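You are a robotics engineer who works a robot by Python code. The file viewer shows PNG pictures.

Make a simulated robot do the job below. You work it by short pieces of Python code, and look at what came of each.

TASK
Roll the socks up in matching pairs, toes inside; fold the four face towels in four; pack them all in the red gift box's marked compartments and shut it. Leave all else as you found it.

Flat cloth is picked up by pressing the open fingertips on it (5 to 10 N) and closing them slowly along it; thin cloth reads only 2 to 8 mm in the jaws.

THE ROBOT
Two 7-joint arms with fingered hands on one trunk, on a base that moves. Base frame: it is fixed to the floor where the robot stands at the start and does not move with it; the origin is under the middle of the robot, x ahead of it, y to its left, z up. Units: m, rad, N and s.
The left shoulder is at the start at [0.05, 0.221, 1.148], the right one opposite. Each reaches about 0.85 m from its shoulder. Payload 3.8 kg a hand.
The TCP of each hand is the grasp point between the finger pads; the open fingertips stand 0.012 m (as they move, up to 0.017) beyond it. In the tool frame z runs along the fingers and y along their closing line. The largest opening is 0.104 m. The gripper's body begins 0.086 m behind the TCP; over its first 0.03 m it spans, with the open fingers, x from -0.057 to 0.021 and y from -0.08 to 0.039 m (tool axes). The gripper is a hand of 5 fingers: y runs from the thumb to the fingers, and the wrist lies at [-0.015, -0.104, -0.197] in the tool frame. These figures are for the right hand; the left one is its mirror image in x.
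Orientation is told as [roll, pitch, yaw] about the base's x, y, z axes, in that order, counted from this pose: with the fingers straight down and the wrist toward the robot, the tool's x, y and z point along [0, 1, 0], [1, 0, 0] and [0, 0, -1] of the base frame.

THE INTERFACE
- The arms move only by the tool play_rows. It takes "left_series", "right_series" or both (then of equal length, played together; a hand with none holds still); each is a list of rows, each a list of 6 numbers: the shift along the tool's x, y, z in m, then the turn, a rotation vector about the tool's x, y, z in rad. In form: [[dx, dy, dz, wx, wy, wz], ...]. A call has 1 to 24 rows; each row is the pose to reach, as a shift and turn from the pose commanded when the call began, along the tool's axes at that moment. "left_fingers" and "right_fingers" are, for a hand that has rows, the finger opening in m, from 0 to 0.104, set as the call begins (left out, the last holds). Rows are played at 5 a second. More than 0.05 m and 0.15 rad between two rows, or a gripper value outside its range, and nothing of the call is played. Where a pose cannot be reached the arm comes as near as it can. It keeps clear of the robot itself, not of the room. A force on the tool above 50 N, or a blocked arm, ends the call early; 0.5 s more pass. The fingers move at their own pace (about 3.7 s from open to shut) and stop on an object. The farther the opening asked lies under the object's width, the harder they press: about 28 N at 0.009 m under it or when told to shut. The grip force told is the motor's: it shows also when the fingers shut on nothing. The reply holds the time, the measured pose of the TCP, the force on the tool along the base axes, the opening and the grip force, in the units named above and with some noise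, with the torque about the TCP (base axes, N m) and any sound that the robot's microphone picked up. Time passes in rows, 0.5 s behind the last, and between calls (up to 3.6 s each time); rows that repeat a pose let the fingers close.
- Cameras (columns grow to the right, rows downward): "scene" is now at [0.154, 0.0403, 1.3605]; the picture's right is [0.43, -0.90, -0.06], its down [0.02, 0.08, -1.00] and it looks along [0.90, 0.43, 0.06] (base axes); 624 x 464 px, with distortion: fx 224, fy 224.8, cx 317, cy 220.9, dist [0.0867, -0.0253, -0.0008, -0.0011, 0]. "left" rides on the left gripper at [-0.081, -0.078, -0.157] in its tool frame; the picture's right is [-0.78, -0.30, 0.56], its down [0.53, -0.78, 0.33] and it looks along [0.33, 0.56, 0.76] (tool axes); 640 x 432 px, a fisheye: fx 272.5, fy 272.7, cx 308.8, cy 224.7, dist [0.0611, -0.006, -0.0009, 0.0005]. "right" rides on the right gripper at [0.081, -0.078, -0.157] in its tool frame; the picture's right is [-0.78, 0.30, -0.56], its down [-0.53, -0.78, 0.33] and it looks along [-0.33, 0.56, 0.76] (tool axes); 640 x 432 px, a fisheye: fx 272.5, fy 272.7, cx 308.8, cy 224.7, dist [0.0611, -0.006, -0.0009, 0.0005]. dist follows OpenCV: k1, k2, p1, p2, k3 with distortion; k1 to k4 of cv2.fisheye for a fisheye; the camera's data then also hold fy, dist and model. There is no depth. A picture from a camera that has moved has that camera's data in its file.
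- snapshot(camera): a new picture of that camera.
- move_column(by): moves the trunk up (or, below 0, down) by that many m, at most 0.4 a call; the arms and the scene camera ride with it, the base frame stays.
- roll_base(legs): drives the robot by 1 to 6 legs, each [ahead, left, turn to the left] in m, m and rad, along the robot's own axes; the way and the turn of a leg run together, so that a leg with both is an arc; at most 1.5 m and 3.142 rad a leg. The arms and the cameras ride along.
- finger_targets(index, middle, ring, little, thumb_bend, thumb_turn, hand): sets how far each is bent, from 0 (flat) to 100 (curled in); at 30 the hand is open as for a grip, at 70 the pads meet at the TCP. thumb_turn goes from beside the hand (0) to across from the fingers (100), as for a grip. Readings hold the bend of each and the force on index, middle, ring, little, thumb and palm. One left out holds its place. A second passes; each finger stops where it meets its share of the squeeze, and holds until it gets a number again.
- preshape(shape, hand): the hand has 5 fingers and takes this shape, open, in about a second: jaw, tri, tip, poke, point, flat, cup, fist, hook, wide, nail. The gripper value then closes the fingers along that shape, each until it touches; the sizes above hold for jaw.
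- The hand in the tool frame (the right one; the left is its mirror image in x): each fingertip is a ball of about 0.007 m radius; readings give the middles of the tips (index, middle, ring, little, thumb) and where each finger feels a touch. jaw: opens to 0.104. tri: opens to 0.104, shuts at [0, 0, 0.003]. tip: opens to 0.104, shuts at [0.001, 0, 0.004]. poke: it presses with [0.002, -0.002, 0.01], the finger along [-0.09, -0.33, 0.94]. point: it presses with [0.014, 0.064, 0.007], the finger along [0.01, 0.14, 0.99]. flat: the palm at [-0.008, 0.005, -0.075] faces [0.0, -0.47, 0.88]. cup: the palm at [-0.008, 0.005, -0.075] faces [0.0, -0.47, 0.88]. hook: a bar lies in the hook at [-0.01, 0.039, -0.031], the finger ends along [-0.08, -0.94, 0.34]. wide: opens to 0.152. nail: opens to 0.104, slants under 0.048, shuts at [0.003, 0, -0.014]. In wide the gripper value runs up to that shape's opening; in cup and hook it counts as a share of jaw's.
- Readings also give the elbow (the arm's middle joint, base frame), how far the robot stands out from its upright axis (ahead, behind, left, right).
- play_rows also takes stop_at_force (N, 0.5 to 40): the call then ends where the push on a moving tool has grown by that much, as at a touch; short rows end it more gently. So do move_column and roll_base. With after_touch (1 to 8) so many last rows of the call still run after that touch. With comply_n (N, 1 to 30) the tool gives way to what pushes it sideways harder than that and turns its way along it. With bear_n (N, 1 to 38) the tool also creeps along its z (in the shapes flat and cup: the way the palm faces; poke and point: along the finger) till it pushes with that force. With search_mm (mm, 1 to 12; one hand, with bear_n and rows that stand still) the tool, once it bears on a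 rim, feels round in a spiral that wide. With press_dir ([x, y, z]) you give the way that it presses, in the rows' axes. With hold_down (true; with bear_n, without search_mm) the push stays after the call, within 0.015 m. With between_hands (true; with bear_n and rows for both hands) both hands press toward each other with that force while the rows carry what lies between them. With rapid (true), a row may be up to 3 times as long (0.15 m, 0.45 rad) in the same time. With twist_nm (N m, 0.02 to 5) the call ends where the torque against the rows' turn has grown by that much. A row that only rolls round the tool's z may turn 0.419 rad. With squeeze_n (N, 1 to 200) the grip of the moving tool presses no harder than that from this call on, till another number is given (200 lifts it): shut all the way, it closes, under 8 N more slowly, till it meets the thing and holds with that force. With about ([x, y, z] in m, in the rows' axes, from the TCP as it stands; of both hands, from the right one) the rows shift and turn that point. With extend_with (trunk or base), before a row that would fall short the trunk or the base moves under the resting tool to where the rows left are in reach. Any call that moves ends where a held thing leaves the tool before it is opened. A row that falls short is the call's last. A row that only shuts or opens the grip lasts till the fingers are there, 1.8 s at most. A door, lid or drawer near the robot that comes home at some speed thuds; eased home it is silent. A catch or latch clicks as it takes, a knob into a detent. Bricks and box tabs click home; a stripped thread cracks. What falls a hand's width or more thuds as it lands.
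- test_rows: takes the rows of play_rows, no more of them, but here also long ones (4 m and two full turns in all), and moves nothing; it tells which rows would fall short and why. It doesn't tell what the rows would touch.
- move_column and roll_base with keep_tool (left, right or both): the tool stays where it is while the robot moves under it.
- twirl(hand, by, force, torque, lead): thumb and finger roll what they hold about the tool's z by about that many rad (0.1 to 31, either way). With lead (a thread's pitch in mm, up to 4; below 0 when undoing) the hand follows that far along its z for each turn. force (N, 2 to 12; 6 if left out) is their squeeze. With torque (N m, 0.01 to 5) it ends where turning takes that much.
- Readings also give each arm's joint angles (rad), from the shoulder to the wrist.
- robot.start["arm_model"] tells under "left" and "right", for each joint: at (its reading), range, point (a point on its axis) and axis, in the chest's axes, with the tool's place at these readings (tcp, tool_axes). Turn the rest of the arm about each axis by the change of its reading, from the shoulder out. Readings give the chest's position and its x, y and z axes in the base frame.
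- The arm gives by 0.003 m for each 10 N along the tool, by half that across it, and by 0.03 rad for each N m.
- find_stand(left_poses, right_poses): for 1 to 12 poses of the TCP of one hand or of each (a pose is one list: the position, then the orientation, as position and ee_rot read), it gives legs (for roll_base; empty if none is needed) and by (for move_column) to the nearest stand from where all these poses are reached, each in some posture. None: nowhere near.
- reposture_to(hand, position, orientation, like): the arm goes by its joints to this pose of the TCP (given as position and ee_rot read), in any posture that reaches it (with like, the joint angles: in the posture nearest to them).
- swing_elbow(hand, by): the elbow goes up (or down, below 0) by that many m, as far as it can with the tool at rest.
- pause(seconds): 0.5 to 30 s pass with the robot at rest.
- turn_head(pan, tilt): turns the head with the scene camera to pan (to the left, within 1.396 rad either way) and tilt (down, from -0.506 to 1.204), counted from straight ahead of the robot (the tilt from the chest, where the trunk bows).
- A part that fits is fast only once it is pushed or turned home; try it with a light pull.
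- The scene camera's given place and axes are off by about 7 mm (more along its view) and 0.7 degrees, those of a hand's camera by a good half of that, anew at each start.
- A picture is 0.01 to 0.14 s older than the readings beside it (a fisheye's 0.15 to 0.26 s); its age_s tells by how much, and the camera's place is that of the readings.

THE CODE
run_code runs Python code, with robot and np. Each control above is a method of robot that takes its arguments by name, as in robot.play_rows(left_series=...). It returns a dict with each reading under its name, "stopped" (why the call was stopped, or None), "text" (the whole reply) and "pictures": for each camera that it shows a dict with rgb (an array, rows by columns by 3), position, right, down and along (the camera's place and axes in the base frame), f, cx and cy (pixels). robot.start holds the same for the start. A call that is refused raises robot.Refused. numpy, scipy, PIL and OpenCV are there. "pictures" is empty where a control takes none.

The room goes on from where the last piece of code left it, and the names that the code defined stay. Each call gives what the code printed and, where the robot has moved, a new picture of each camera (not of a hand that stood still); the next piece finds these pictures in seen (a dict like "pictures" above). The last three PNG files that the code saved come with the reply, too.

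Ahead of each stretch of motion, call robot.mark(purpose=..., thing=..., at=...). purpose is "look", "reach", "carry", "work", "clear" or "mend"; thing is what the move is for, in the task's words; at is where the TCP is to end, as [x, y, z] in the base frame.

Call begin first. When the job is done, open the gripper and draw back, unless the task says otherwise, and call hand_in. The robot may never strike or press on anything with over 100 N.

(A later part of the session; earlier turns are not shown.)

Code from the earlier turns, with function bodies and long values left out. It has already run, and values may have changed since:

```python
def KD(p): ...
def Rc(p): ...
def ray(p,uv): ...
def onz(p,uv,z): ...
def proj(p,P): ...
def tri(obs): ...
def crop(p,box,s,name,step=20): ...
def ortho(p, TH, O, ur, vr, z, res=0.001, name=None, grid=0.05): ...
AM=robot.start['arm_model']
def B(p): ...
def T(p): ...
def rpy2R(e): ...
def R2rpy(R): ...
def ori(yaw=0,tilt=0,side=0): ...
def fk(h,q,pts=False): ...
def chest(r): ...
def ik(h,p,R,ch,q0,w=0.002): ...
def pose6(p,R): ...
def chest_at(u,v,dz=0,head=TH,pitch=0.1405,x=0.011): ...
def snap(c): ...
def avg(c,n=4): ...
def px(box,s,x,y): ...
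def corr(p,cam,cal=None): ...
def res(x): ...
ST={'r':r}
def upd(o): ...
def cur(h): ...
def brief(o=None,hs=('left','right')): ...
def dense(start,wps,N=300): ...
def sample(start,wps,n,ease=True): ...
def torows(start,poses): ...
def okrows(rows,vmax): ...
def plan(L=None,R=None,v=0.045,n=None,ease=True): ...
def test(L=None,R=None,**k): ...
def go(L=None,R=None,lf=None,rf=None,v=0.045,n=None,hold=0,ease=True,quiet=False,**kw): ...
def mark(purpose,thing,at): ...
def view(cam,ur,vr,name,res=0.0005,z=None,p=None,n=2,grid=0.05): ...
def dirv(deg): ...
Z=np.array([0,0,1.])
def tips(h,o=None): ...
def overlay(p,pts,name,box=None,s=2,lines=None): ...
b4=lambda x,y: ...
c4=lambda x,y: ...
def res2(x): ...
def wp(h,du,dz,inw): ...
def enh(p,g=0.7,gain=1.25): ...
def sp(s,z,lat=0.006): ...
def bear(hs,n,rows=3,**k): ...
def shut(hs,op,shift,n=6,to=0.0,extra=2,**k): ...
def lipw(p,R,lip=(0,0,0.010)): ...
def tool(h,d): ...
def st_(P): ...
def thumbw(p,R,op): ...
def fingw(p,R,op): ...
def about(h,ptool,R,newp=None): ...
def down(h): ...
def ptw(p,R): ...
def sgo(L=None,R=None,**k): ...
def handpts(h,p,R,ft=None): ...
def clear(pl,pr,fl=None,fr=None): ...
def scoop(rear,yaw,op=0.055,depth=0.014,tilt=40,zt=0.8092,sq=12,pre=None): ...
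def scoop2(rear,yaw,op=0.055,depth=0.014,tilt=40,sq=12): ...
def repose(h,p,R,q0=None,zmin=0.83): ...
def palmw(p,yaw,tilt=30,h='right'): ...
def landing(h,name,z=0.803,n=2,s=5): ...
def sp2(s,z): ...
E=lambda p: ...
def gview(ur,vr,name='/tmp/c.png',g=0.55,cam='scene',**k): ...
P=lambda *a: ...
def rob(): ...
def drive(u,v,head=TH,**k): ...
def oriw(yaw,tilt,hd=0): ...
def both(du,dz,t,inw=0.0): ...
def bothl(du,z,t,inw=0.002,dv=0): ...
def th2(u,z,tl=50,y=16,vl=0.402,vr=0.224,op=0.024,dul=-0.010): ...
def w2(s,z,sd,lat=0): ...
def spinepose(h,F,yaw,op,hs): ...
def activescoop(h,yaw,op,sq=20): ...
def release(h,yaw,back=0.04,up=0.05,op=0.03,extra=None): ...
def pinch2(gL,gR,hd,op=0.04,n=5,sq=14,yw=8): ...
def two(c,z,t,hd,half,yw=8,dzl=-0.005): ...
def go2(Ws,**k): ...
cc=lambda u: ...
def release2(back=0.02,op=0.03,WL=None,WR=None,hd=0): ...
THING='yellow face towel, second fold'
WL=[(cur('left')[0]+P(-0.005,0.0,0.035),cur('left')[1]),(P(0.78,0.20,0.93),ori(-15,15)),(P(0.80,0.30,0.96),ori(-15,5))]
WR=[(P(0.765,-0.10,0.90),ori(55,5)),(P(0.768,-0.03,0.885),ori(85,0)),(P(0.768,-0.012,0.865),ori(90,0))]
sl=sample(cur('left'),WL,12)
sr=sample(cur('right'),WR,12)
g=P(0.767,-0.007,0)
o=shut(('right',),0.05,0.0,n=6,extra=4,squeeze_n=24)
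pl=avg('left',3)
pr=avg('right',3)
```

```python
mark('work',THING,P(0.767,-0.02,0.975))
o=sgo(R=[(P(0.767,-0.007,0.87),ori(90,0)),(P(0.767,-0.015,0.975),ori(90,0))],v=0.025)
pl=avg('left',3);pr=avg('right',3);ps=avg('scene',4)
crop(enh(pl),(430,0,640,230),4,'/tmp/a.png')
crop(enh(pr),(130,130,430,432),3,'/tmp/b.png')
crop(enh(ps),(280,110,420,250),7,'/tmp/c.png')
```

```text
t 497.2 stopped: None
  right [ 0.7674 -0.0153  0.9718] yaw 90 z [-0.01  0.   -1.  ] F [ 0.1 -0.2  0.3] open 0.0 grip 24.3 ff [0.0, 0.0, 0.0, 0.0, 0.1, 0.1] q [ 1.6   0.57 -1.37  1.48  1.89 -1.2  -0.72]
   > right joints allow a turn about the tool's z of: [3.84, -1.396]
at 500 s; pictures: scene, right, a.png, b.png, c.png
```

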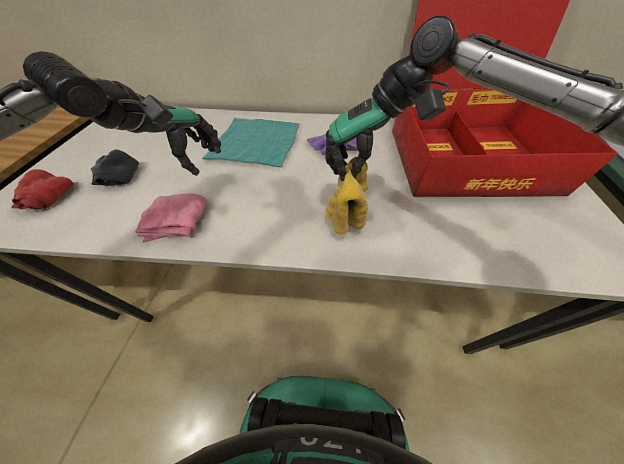

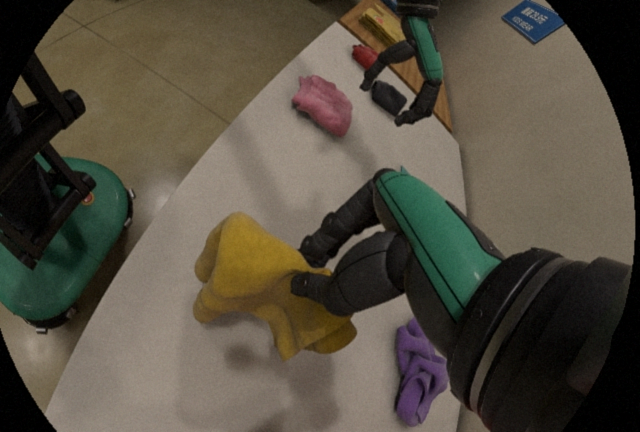

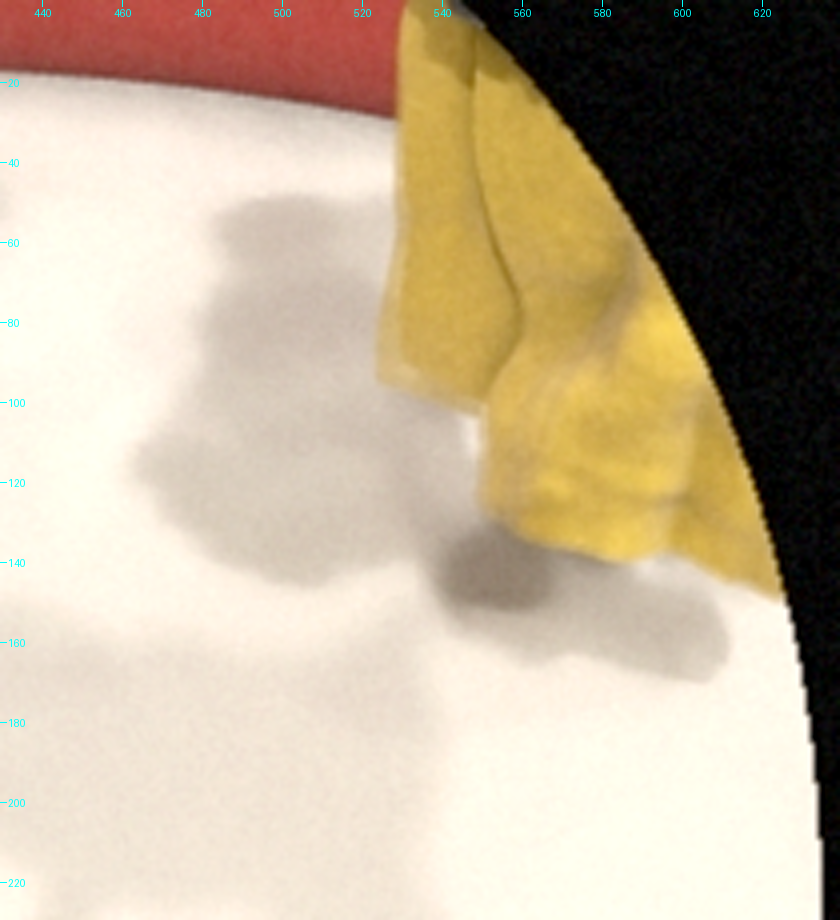

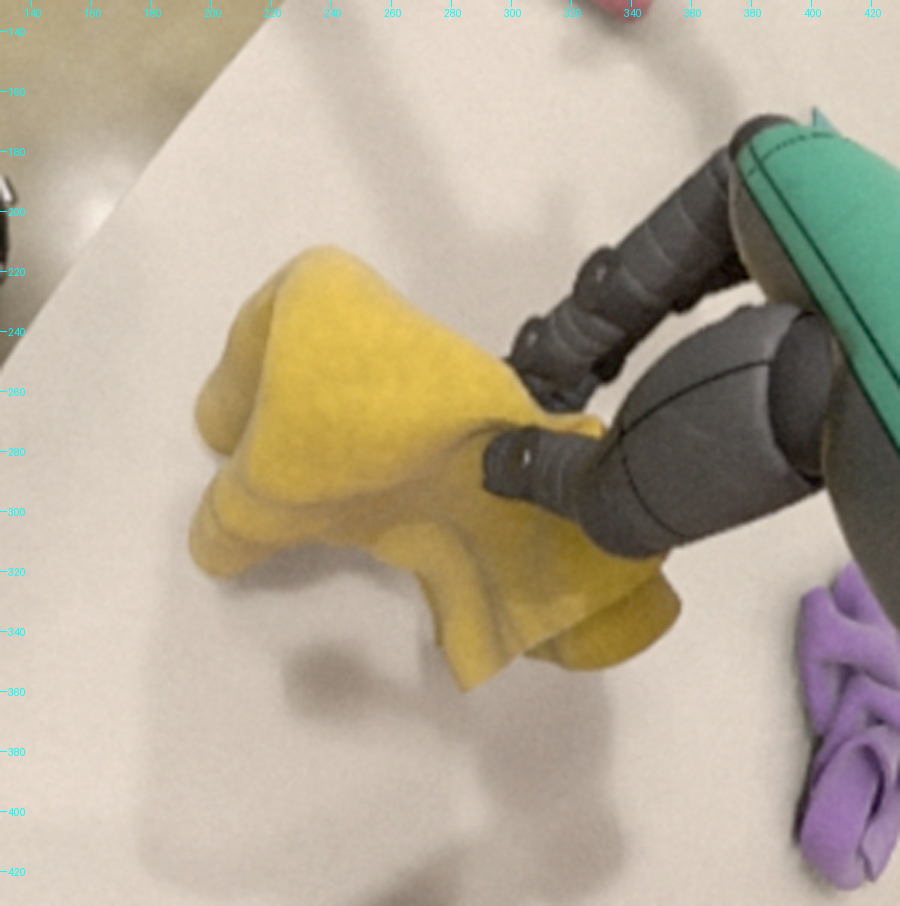

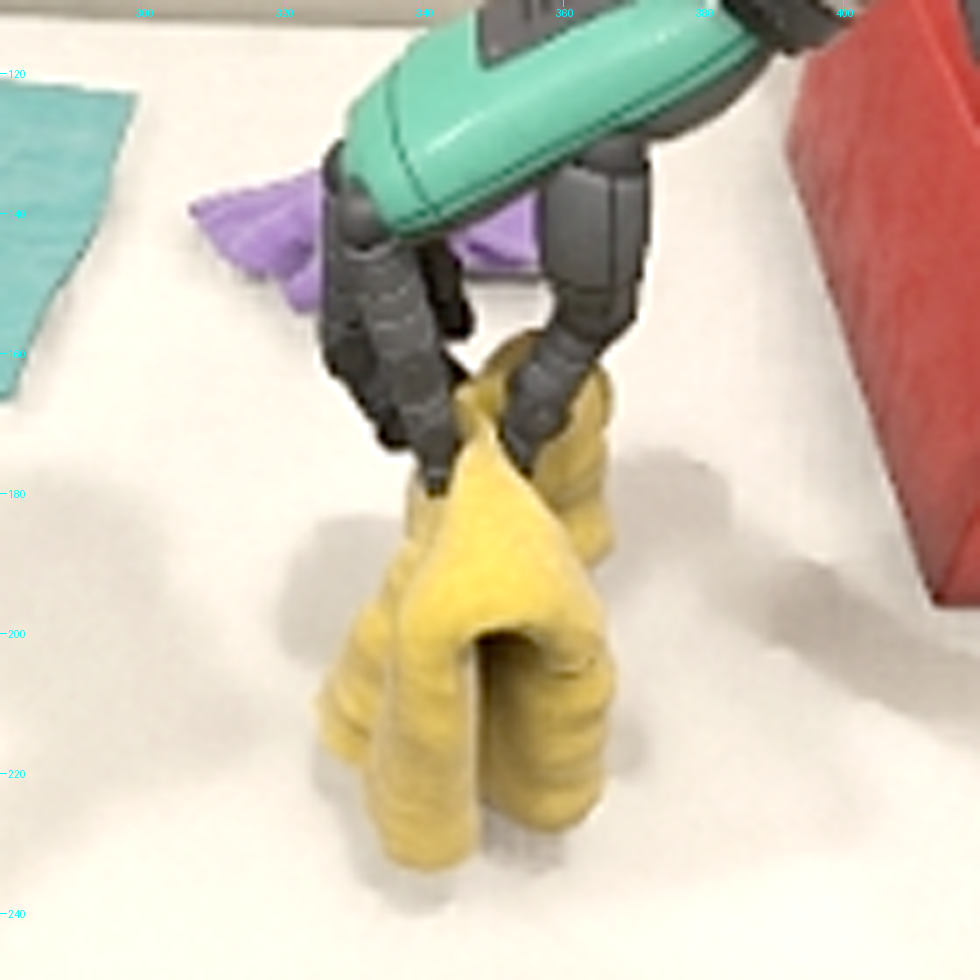

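```python
def laypath(c,yaw,L=0.145,zend=0.818,tend=45):
    D=dirv(yaw);c=P(c[0],c[1],0)
    return [lipw(c-D*0.035*L/0.145+Z*(0.797+0.128*L/0.145),ori(yaw,0.55*tend)),lipw(c-D*0.088*L/0.145+Z*(0.797+0.082*L/0.145),ori(yaw,0.85*tend)),lipw(c-D*L+Z*zend,ori(yaw,tend))]
c=(0.84,-0.52)
W1=[(P(0.765,-0.25,0.985),ori(45,0)),(P(0.79,-0.46,0.98),ori(8,5)),lipw(P(0.832,-0.52,0.955),ori(0,12))]
W2=laypath(c,0,zend=0.822)
test(R=W1+W2)
mark('carry',THING,W2[-1][0])
o=sgo(R=W1,v=0.04)
pr=avg('right',3);ps=avg('scene',4)
crop(enh(pr),(130,130,430,432),3,'/tmp/b.png')
crop(enh(ps),(450,100,624,290),5,'/tmp/c.png')
```

```text
22 rows: every row is in reach
right fingertips at the last pose, as now bent (base frame): [[0.861, -0.045, 0.828], [0.87, -0.056, 0.828], [0.877, -0.077, 0.828], [0.878, -0.094, 0.838], [0.855, -0.058, 0.816]]
t 504.1 stopped: None
  right [ 0.8295 -0.5204  0.9652] yaw 0 z [ 0.21 -0.   -0.98] F [ 0.1 -0.3  0.3] open 0.0 grip 24.1 ff [0.0, 0.0, 0.0, 0.0, 0.0, 0.0] q [ 1.47  1.46 -1.34  1.48  1.52 -0.7   0.03]
   > right joints allow a turn about the tool's z of: [2.618, -1.222]
at 505 s; pictures: scene, right, b.png, c.png
```

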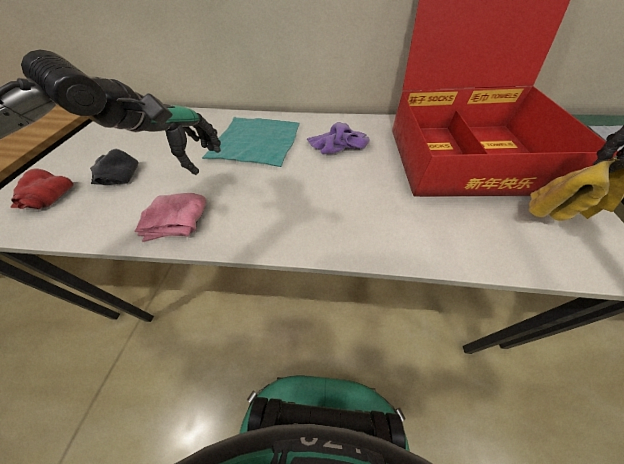

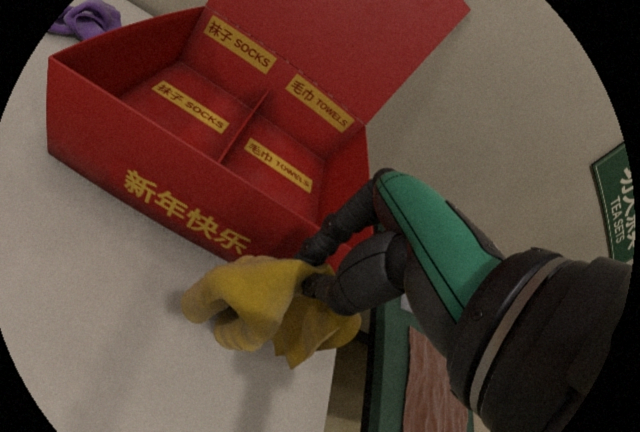

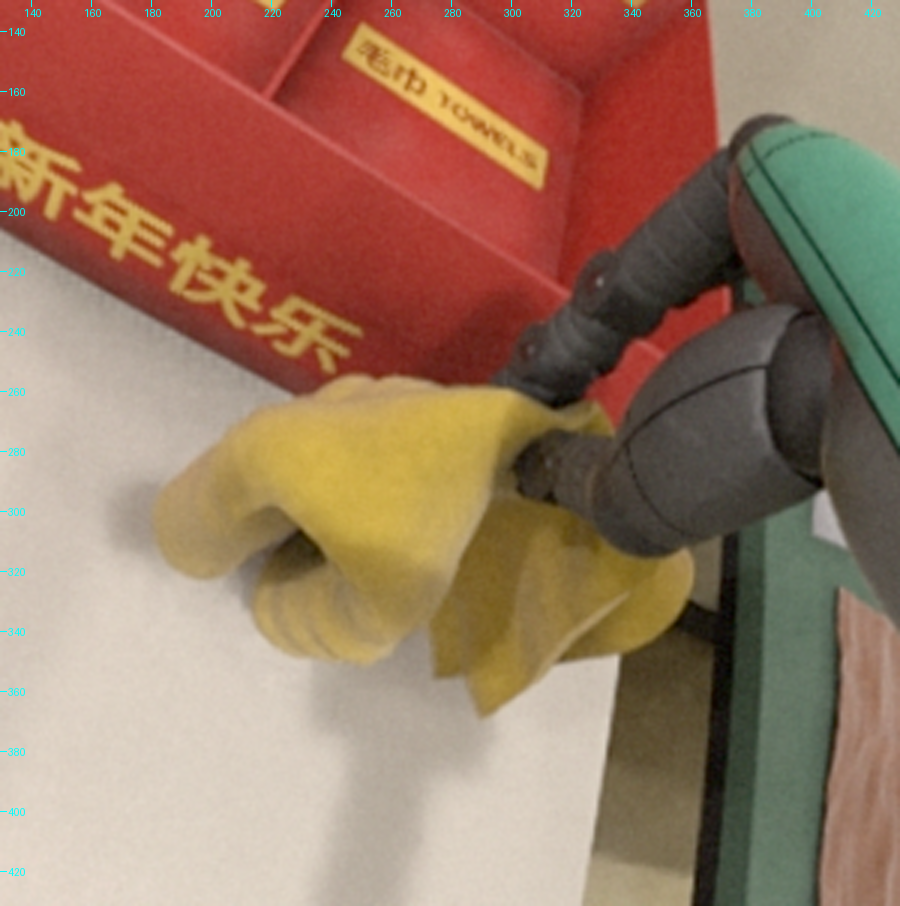

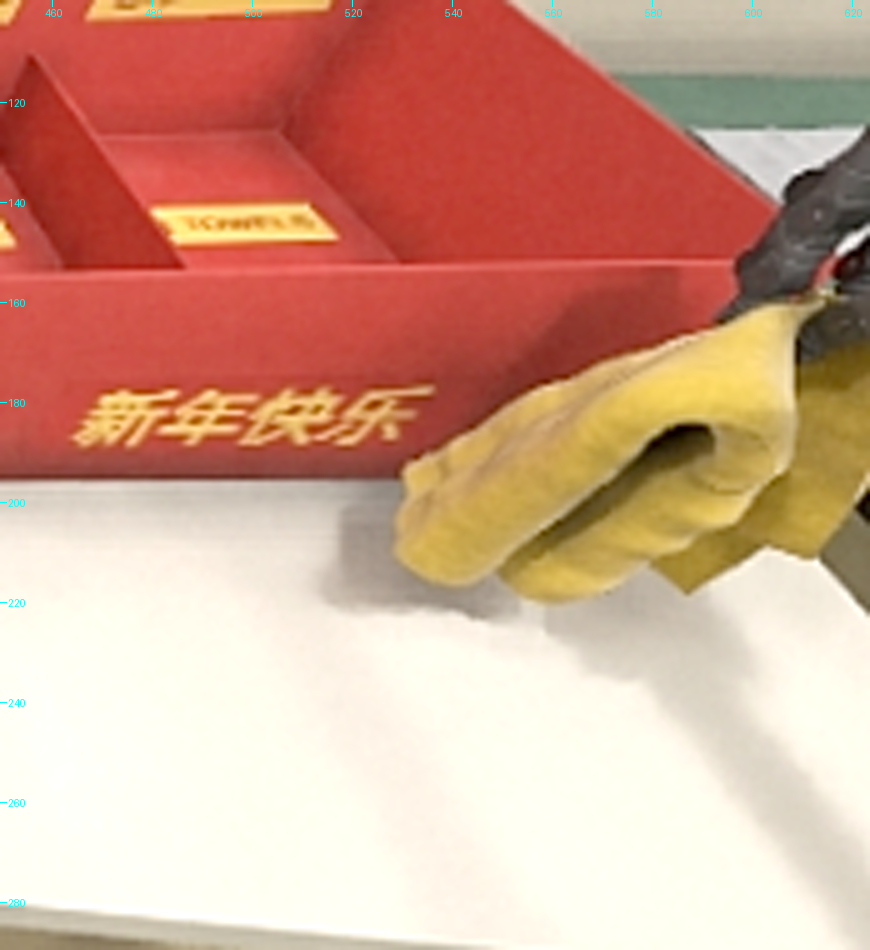

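```python
c=P(0.835,-0.52,0)
W2=[lipw(P(0.812,-0.52,0.935),ori(0,22)),lipw(P(0.775,-0.52,0.908),ori(0,32)),lipw(P(0.73,-0.52,0.866),ori(0,41)),lipw(P(0.69,-0.52,0.826),ori(0,45))]
mark('carry',THING,W2[-1][0])
o=sgo(R=W2,v=0.018)
pr=avg('right',3);ps=avg('scene',4)
crop(enh(pr),(130,130,430,432),3,'/tmp/b.png')
crop(enh(ps),(450,130,624,320),5,'/tmp/c.png')
```

```text
t 508.8 stopped: None
  right [ 0.683  -0.5198  0.8332] yaw -1 z [ 0.71  0.   -0.71] F [ 0.2 -0.   1.2] open 0.0 grip 23.8 ff [0.1, 0.0, 0.0, 0.0, 0.0, 0.0] q [ 2.09  2.03 -2.56  1.79  1.1   0.43  0.1 ]
   > right joints allow a turn about the tool's z of: [1.047, -4.363]
at 509 s; pictures: scene, right, b.png, c.png
```

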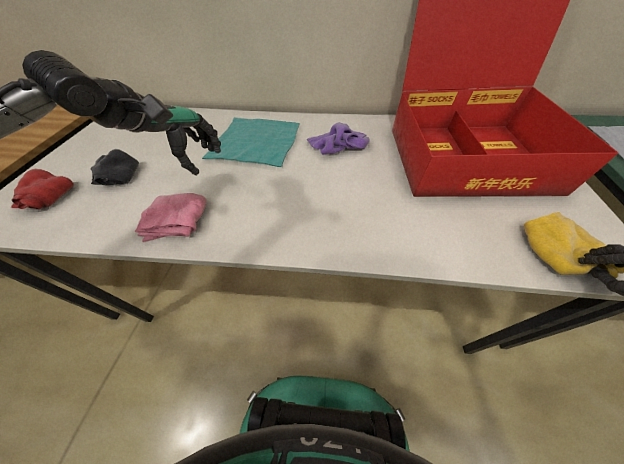

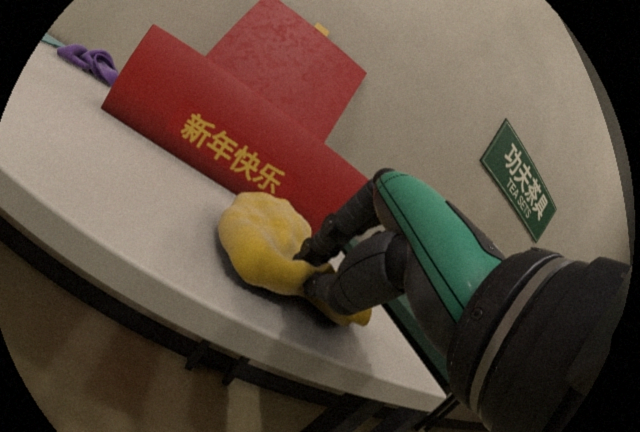

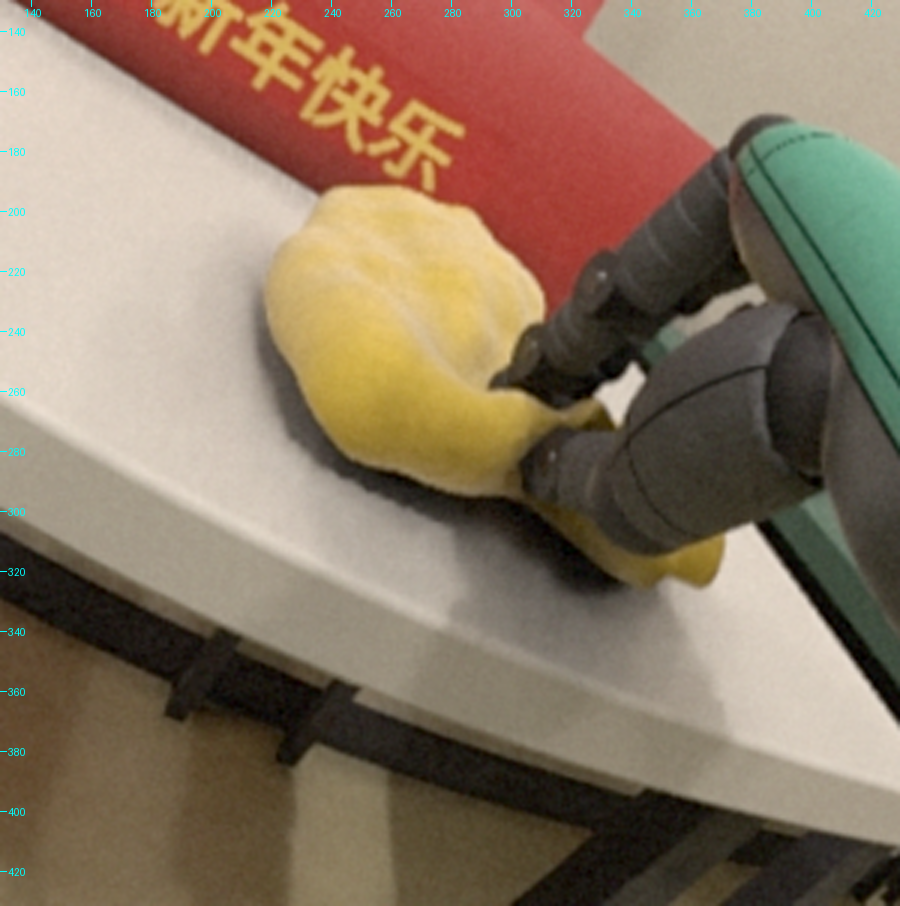

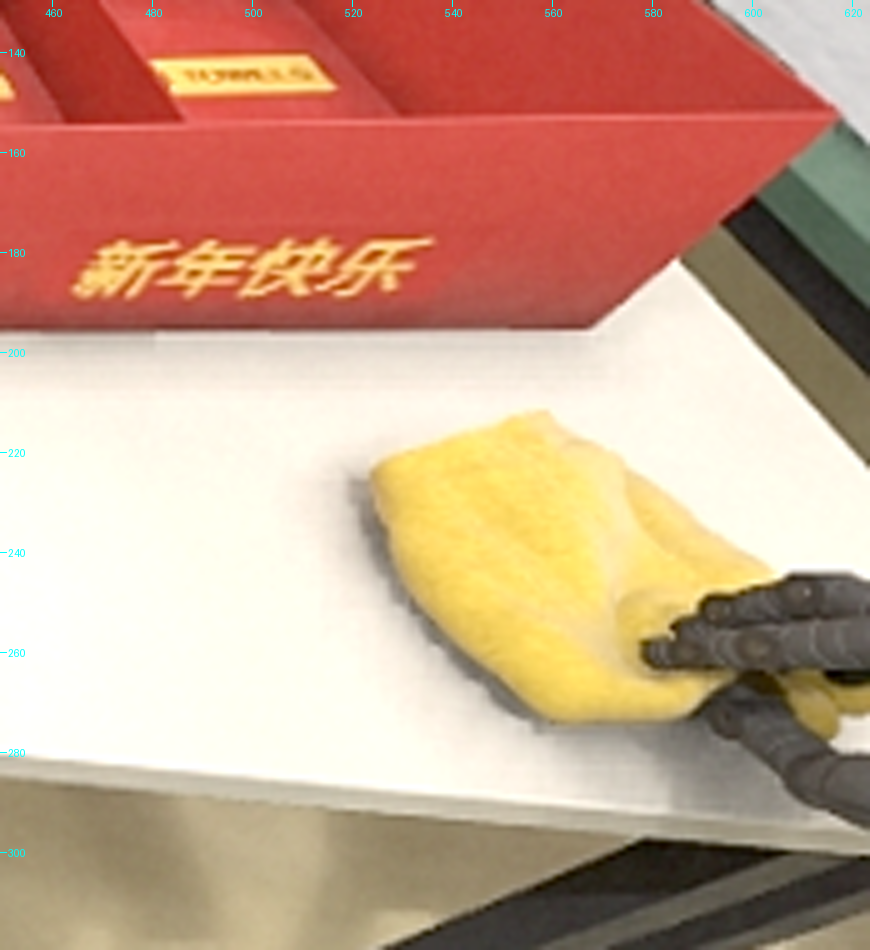

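```python
o=release('right',0,extra=[(P(0.65,-0.52,0.88),ori(0,38)),(P(0.71,-0.48,0.96),ori(5,10))])
pr=avg('right',3);ps=avg('scene',4)
crop(enh(pr),(130,130,430,432),3,'/tmp/b.png')
crop(enh(ps),(450,130,624,320),5,'/tmp/c.png')
gview((0.60,0.95),(-0.72,-0.3),name='/tmp/a.png',g=0.8,cam='right',z=0.815)
```

```text
t 512.5 stopped: None
  right [ 0.7104 -0.4793  0.9606] yaw 5 z [ 0.17  0.01 -0.98] F [ 0.3 -0.2  0.5] open 0.0312 grip 0.0 ff [0.0, 0.0, 0.0, 0.0, 0.0, 0.1] q [ 0.07  2.4  -0.63  1.96  0.77  0.21  1.38]
   > right joints allow a turn about the tool's z of: [3.316, -6.283]
at 512 s; pictures: scene, right, b.png, c.png, a.png
```

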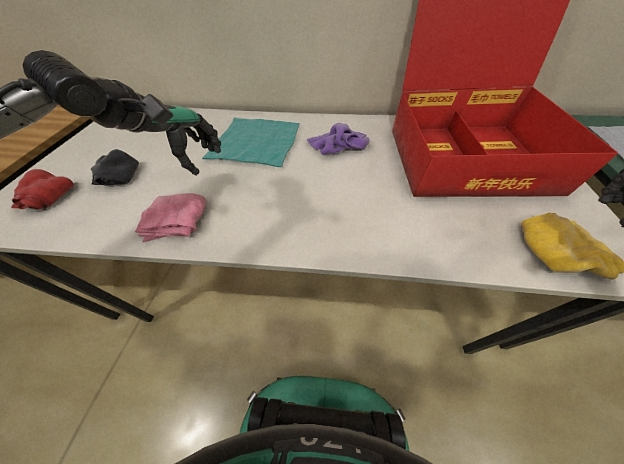

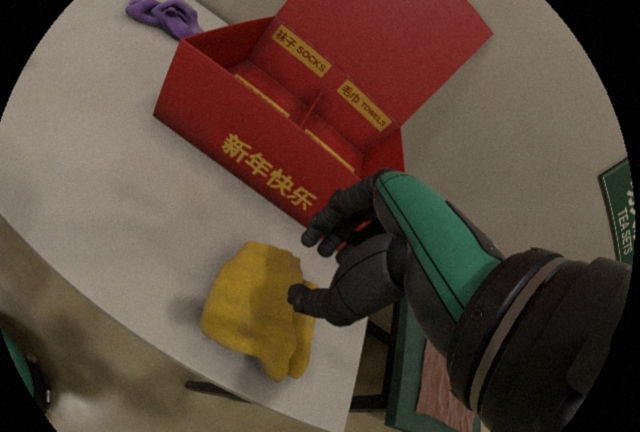

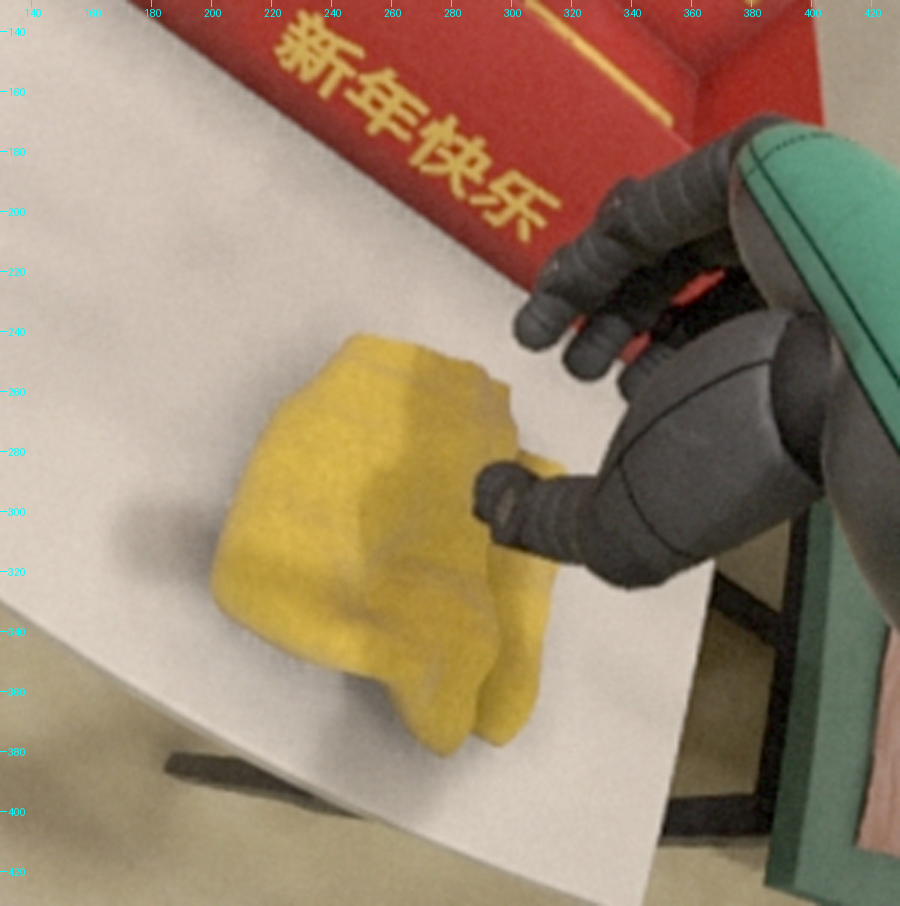

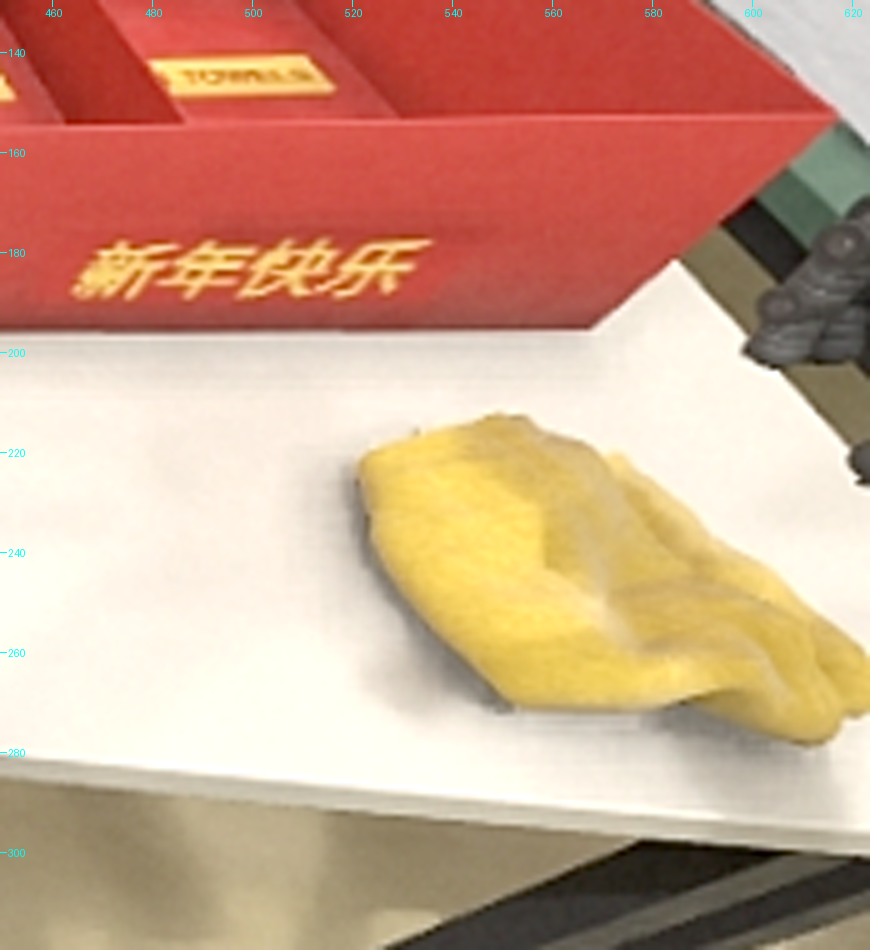

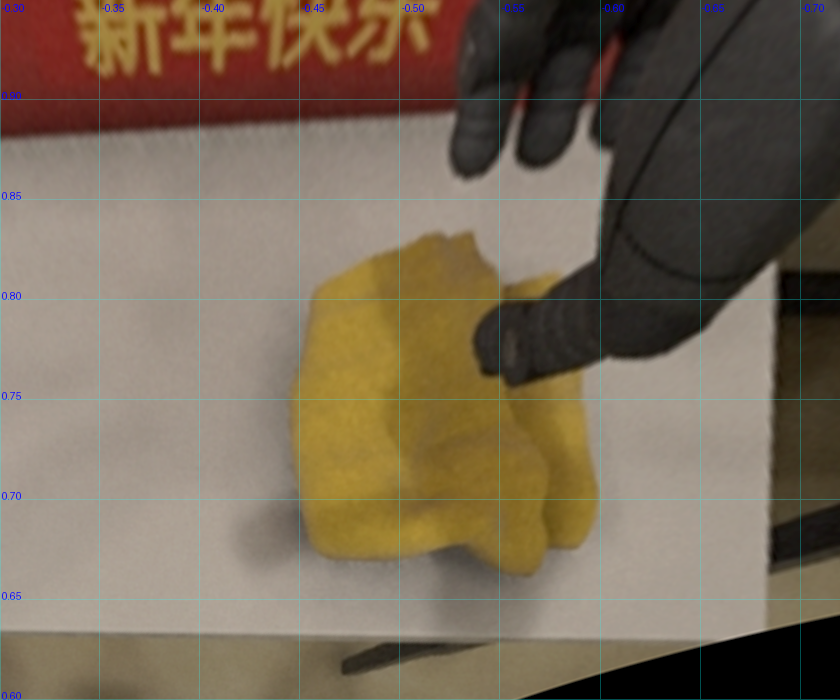

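```python
pr=corr(avg('right',10),'right');ps=corr(avg('scene',10),'scene')
crop(E(pr) if False else enh(pr),(190,225,330,390),6,'/tmp/b.png',step=10)
crop(enh(ps),(510,200,624,290),9,'/tmp/c.png',step=10)
print(ST['r']['right_elbow'],T(ST['r']['right_elbow']))
print(np.array(AM['right']['range']))
```

```text
[0.5191, -0.1779, 1.3509] [ 0.3345 -0.435   1.3509]
[[-1.1519  2.9671]
 [-0.4014  2.5656]
 [-2.5656  2.5656]
 [ 0.0349  2.5133]
 [-2.8623  2.8623]
 [-2.0071  2.0071]
 [-3.002   3.002 ]]
at 512 s; pictures: b.png, c.png
```

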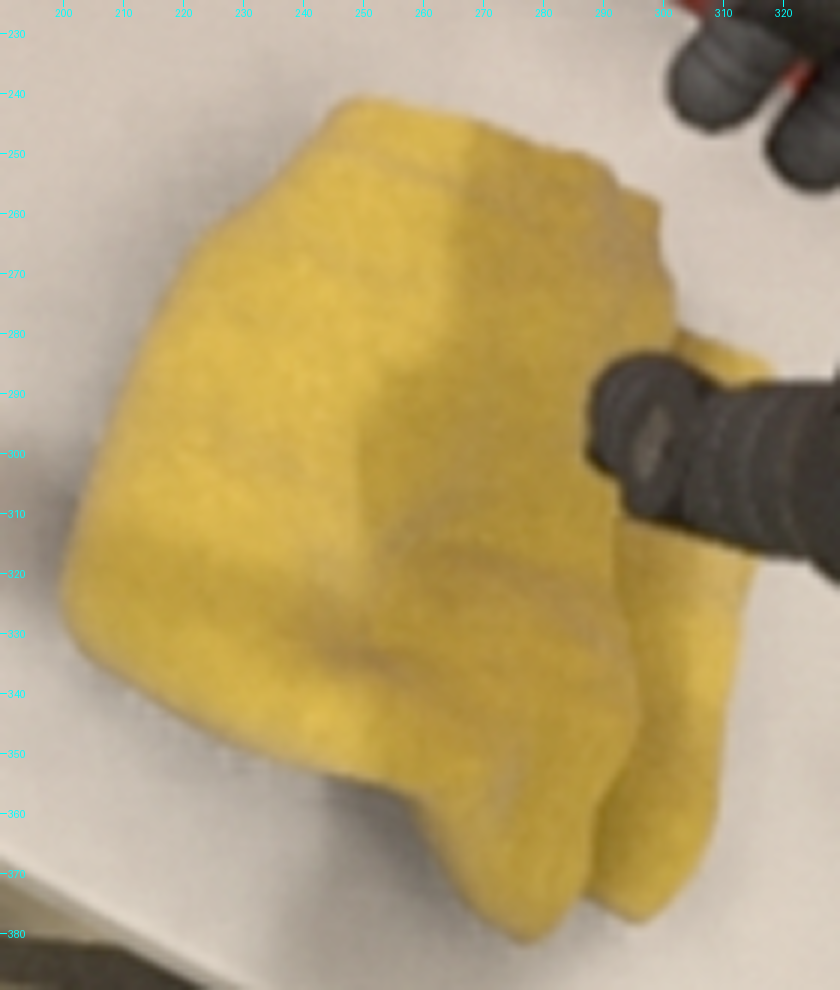

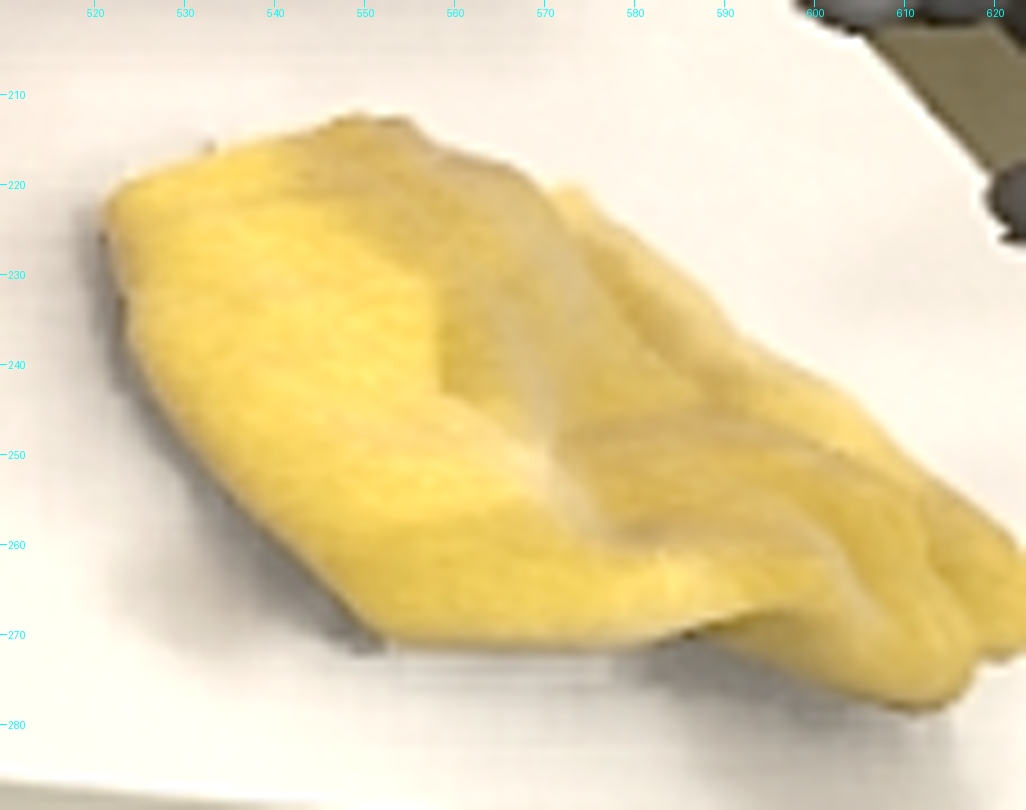

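```python
for nm,a,b in [('topcorner',(299,258),(555,213)),('inner',(318,285),(573,220.5)),('farleft',(247,241),(522,221)),('nearleft',(200,325),(550,268)),('dent',(249,332),(577,258)),('nearright',(277,381),(613,277))]:
    X,e=tri([(pr,a),(ps,b)]);print(nm,T(X).round(4),e)
```

```text
topcorner [ 0.8258 -0.5318  0.8201] [0.0032, 0.0032]
inner [ 0.8274 -0.5909  0.7938] [0.0027, 0.0027]
farleft [ 0.8039 -0.4573  0.8095] [0.0034, 0.0034]
nearleft [ 0.6783 -0.4591  0.8044] [0.0019, 0.0019]
dent [ 0.6967 -0.5082  0.8201] [0.0008, 0.0008]
nearright [ 0.6661 -0.5704  0.8044] [0.0002, 0.0002]
at 512 s; pictures: none, as the robot has not moved
```

```python
ps=corr(avg('scene',8),'scene')
print('legs',T(onz(ps,[(119,316),(151,319),(464,351),(499,347)],0.0)).round(3))
gview((0.92,1.38),(-0.2,0.55),name='/tmp/c.png',g=0.8,res=0.0007)
qR=np.array([1.3,0.6,-1.3,1.4,1.2,-0.9,0.0]);qL=np.array([1.1,0.8,-1.0,1.9,0.55,-1.15,0.8])
for ur in (0.36,0.39,0.42,0.45):
    ch=chest_at(ur,0.31,0)
    for h,p,R,q0 in [('right',P(1.13,0.205,0.817),oriw(8,0,-5),qR),('left',P(1.15,0.415,0.812),oriw(-8,0,-5),qL),('right',P(1.13,0.205,0.97),oriw(8,0,-5),qR),('left',P(1.15,0.415,0.97),oriw(-8,0,-5),qL),('right',P(1.06,0.31,0.82),ori(85,0),qR),('left',P(1.06,0.31,0.82),ori(-95,0),qL)]:
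        q,e=ik(h,B(p),R,ch,q0);print(ur,h,p,round(e,4),q.round(2))
```

```text
legs [[ 0.683  1.102  0.   ]
 [ 0.679  0.929  0.   ]
 [ 0.671 -0.651  0.   ]
 [ 0.707 -0.816  0.   ]]
0.36 right [1.13  0.205 0.817] 0.0114 [ 1.46 -0.05 -1.31  0.19  1.07 -0.71  0.29]
0.36 left [1.15  0.415 0.812] 0.0292 [ 1.41 -0.04 -0.85  0.19  0.81 -0.67 -0.03]
0.36 right [1.13  0.205 0.97 ] 0.0009 [ 1.71 -0.03 -1.31  0.25  1.16 -1.    0.26]
0.36 left [1.15  0.415 0.97 ] 0.0166 [ 1.65 -0.05 -0.72  0.2   0.74 -0.96 -0.04]
0.36 right [1.06 0.31 0.82] 0.0379 [ 1.46 -0.08 -1.15  0.19  1.73 -1.09 -1.4 ]
0.36 left [1.06 0.31 0.82] 0.0498 [ 1.45 -0.09 -0.98  0.2   1.57 -1.17 -1.55]
0.39 right [1.13  0.205 0.817] 0.0001 [ 1.42  0.16 -1.36  0.62  0.96 -0.85  0.53]
0.39 left [1.15  0.415 0.812] 0.0067 [ 1.41 -0.04 -0.84  0.21  0.81 -0.75 -0.04]
0.39 right [1.13  0.205 0.97 ] 0.0 [ 1.63  0.25 -1.3   0.8   1.03 -1.12  0.53]
0.39 left [1.15  0.415 0.97 ] 0.0003 [ 1.58  0.07 -0.88  0.49  0.84 -1.1   0.09]
0.39 right [1.06 0.31 0.82] 0.0181 [ 1.45 -0.09 -1.05  0.2   1.63 -1.17 -1.39]
0.39 left [1.06 0.31 0.82] 0.0301 [ 1.44 -0.1  -0.87  0.19  1.46 -1.25 -1.54]
0.42 right [1.13  0.205 0.817] 0.0 [ 1.36  0.32 -1.33  0.94  0.83 -0.94  0.69]
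0.42 left [1.15  0.415 0.812] 0.0001 [ 1.27  0.18 -0.99  0.7   0.79 -0.9   0.23]
0.42 right [1.13  0.205 0.97 ] 0.0 [ 1.59  0.37 -1.28  1.06  0.97 -1.2   0.65]
0.42 left [1.15  0.415 0.97 ] 0.0001 [ 1.47  0.25 -0.94  0.88  0.85 -1.21  0.26]
0.42 right [1.06 0.31 0.82] 0.0004 [ 1.39 -0.01 -1.03  0.38  1.57 -1.23 -1.29]
0.42 left [1.06 0.31 0.82] 0.0105 [ 1.42 -0.11 -0.75  0.2   1.33 -1.33 -1.52]
0.45 right [1.13  0.205 0.817] 0.0 [ 1.3   0.42 -1.3   1.16  0.75 -1.02  0.79]
0.45 left [1.15  0.415 0.812] 0.0001 [ 1.21  0.32 -1.04  0.99  0.76 -0.97  0.38]
0.45 right [1.13  0.205 0.97 ] 0.0 [ 1.55  0.47 -1.26  1.27  0.94 -1.26  0.73]
0.45 left [1.15  0.415 0.97 ] 0.0001 [ 1.41  0.36 -0.96  1.12  0.85 -1.27  0.37]
0.45 right [1.06 0.31 0.82] 0.0001 [ 1.29  0.2  -1.12  0.83  1.58 -1.18 -1.06]
0.45 left [1.06 0.31 0.82] 0.0002 [ 1.25  0.02 -0.72  0.61  1.26 -1.41 -1.33]
at 512 s; pictures: c.png
```

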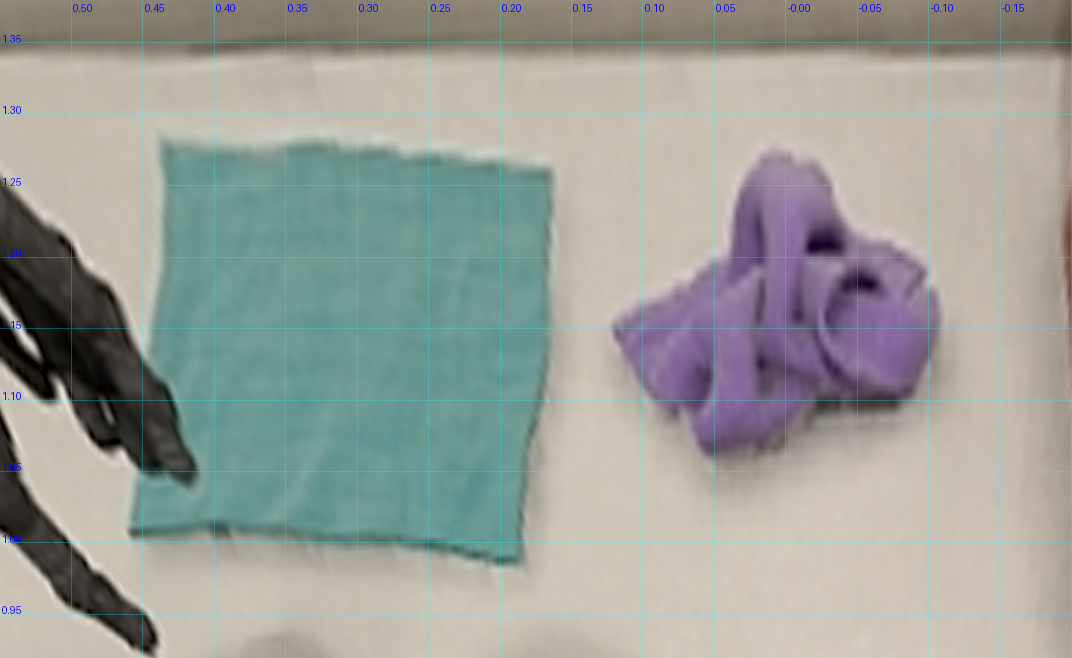

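```python
def reposepath(h,p,R,q0):
    ch=chest(ST['r']);qn=np.array(ST['r'][h+'_joint angles']);q,e=ik(h,B(p),R,ch,q0);print(q.round(2),e)
    for t in np.linspace(0,1,9):
        a,b=fk(h,qn+(q-qn)*t);pp=(T(ch[1]@a+ch[0]),ch[1]@b);A,r_=handpts(h,*pp);print(pp[0].round(3),T(pp[1][:,2]).round(2),round((A[:,2]-r_).min(),3))
    return q
q=reposepath('right',P(0.86,-0.10,1.0),oriw(8,0,-5),np.array([1.3,0.9,-1.2,1.7,1.1,-1.1,0.5]))
test(R=[(P(0.78,-0.25,1.0),ori(5,3)),(P(0.90,-0.11,0.97),oriw(8,0,-5))])
```

```text
[ 1.54  0.59 -1.21  1.61  0.93 -1.42  0.88] 1.9262263524626904e-05
[ 0.71  -0.479  0.961] [ 0.17  0.01 -0.98] 0.943
[ 0.725 -0.519  0.953] [ 0.28  0.01 -0.96] 0.933
[ 0.742 -0.53   0.929] [ 0.32  0.03 -0.95] 0.908
[ 0.769 -0.508  0.901] [ 0.31  0.08 -0.95] 0.88
[ 0.805 -0.453  0.881] [ 0.27  0.15 -0.95] 0.863
[ 0.84  -0.374  0.882] [ 0.2   0.2  -0.96] 0.865
[ 0.866 -0.281  0.905] [ 0.11  0.21 -0.97] 0.889
[ 0.874 -0.186  0.947] [ 0.04  0.14 -0.99] 0.931
[ 0.86 -0.1   1.  ] [ 0.  0. -1.] 0.985
13 rows: right hand would fall short: row 5, 6, 7, 8, 9, 10, 11, 12, 13 (row 5: joint 2, 7 at its end (1 is at the shoulder); short by 0.038 m and 0.017 rad; another posture of the arm reaches the last pose; with extend_with the robot looks for a place from which the rows are in reach)
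right fingertips at the last pose, as now bent (base frame): [[0.826, 0.423, 0.966], [0.836, 0.409, 0.966], [0.845, 0.396, 0.97], [0.856, 0.385, 0.982], [0.793, 0.391, 0.967]]
at 512 s; pictures: scene
```

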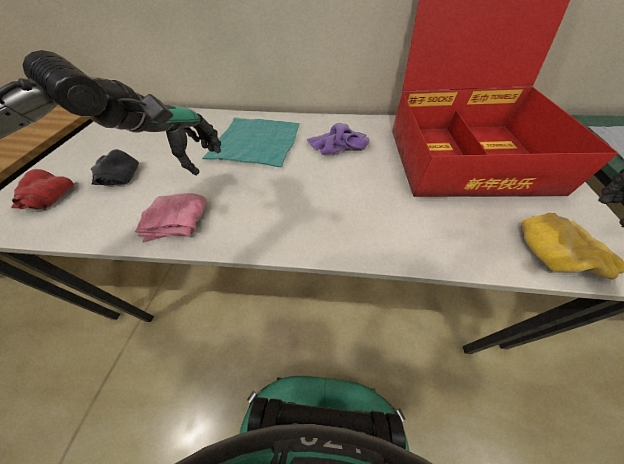

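```python
q=reposepath('right',P(0.78,-0.13,1.03),oriw(8,0,-5),np.array([1.5,0.9,-1.2,1.8,1.1,-1.3,0.7]))
```

```text
[ 1.58  0.83 -1.2   1.97  1.04 -1.52  1.  ] 1.3296576182024414e-05
[ 0.71  -0.479  0.961] [ 0.17  0.01 -0.98] 0.943
[ 0.72  -0.505  0.955] [ 0.26  0.02 -0.96] 0.935
[ 0.732 -0.505  0.938] [ 0.3   0.05 -0.95] 0.918
[ 0.752 -0.476  0.92 ] [ 0.29  0.11 -0.95] 0.901
[ 0.776 -0.421  0.913] [ 0.25  0.18 -0.95] 0.895
[ 0.797 -0.348  0.921] [ 0.18  0.23 -0.96] 0.905
[ 0.807 -0.269  0.947] [ 0.1   0.23 -0.97] 0.931
[ 0.802 -0.193  0.985] [ 0.03  0.15 -0.99] 0.969
[ 0.78 -0.13  1.03] [-0. -0. -1.] 1.015
at 512 s; pictures: none, as the robot has not moved
```

```python
THING='teal face towel, first fold'
mark('reach',THING,P(1.13,0.20,0.87))
o=repose('right',P(0.78,-0.13,1.03),oriw(8,0,-5),q0=q)
o=drive(0.43,0.31);brief(o)
gview((0.92,1.38),(-0.1,0.6),name='/tmp/c.png',g=0.8,res=0.0007)
gview((0.92,1.38),(-0.1,0.6),name='/tmp/a.png',g=0.8,res=0.0007,cam='right')
gview((0.92,1.38),(-0.1,0.6),name='/tmp/b.png',g=0.8,res=0.0007,cam='left')
```

```text
ik 0.0 [ 1.58  0.83 -1.2   1.97  1.04 -1.52  1.  ] low 0.895 clear 0.253
t 515.7 stopped: None
  right [ 0.7798 -0.1294  1.0296] yaw 3 z [-0. -0. -1.] F [ 0.1 -0.3  0.8] open 0.0312 grip 0.1 ff [0.0, 0.0, 0.0, 0.1, 0.0, 0.0] q [ 1.54  0.82 -1.15  1.97  1.02 -1.55  0.99]
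robot [0.432 0.305 0.58 ]
t 518.7 stopped: None
  left [0.9856 0.6065 0.9597] yaw -15 z [ 0.09 -0.02 -1.  ] F [-0.3  0.1  0.1] open 0.059 grip 0.1 ff [0.0, 0.0, 0.0, 0.1, 0.1, 0.0] q [ 1.14  1.3  -0.94  1.91  1.23 -0.99  0.35]
  right [0.9646 0.1771 1.0304] yaw 3 z [-0.  0. -1.] F [ 0.3 -0.6  0.5] open 0.0312 grip 0.1 ff [0.0, 0.0, 0.0, 0.1, 0.0, 0.0] q [ 1.54  0.82 -1.15  1.97  1.02 -1.55  0.99]
at 519 s; pictures: scene, right, left, c.png, a.png, b.png
```

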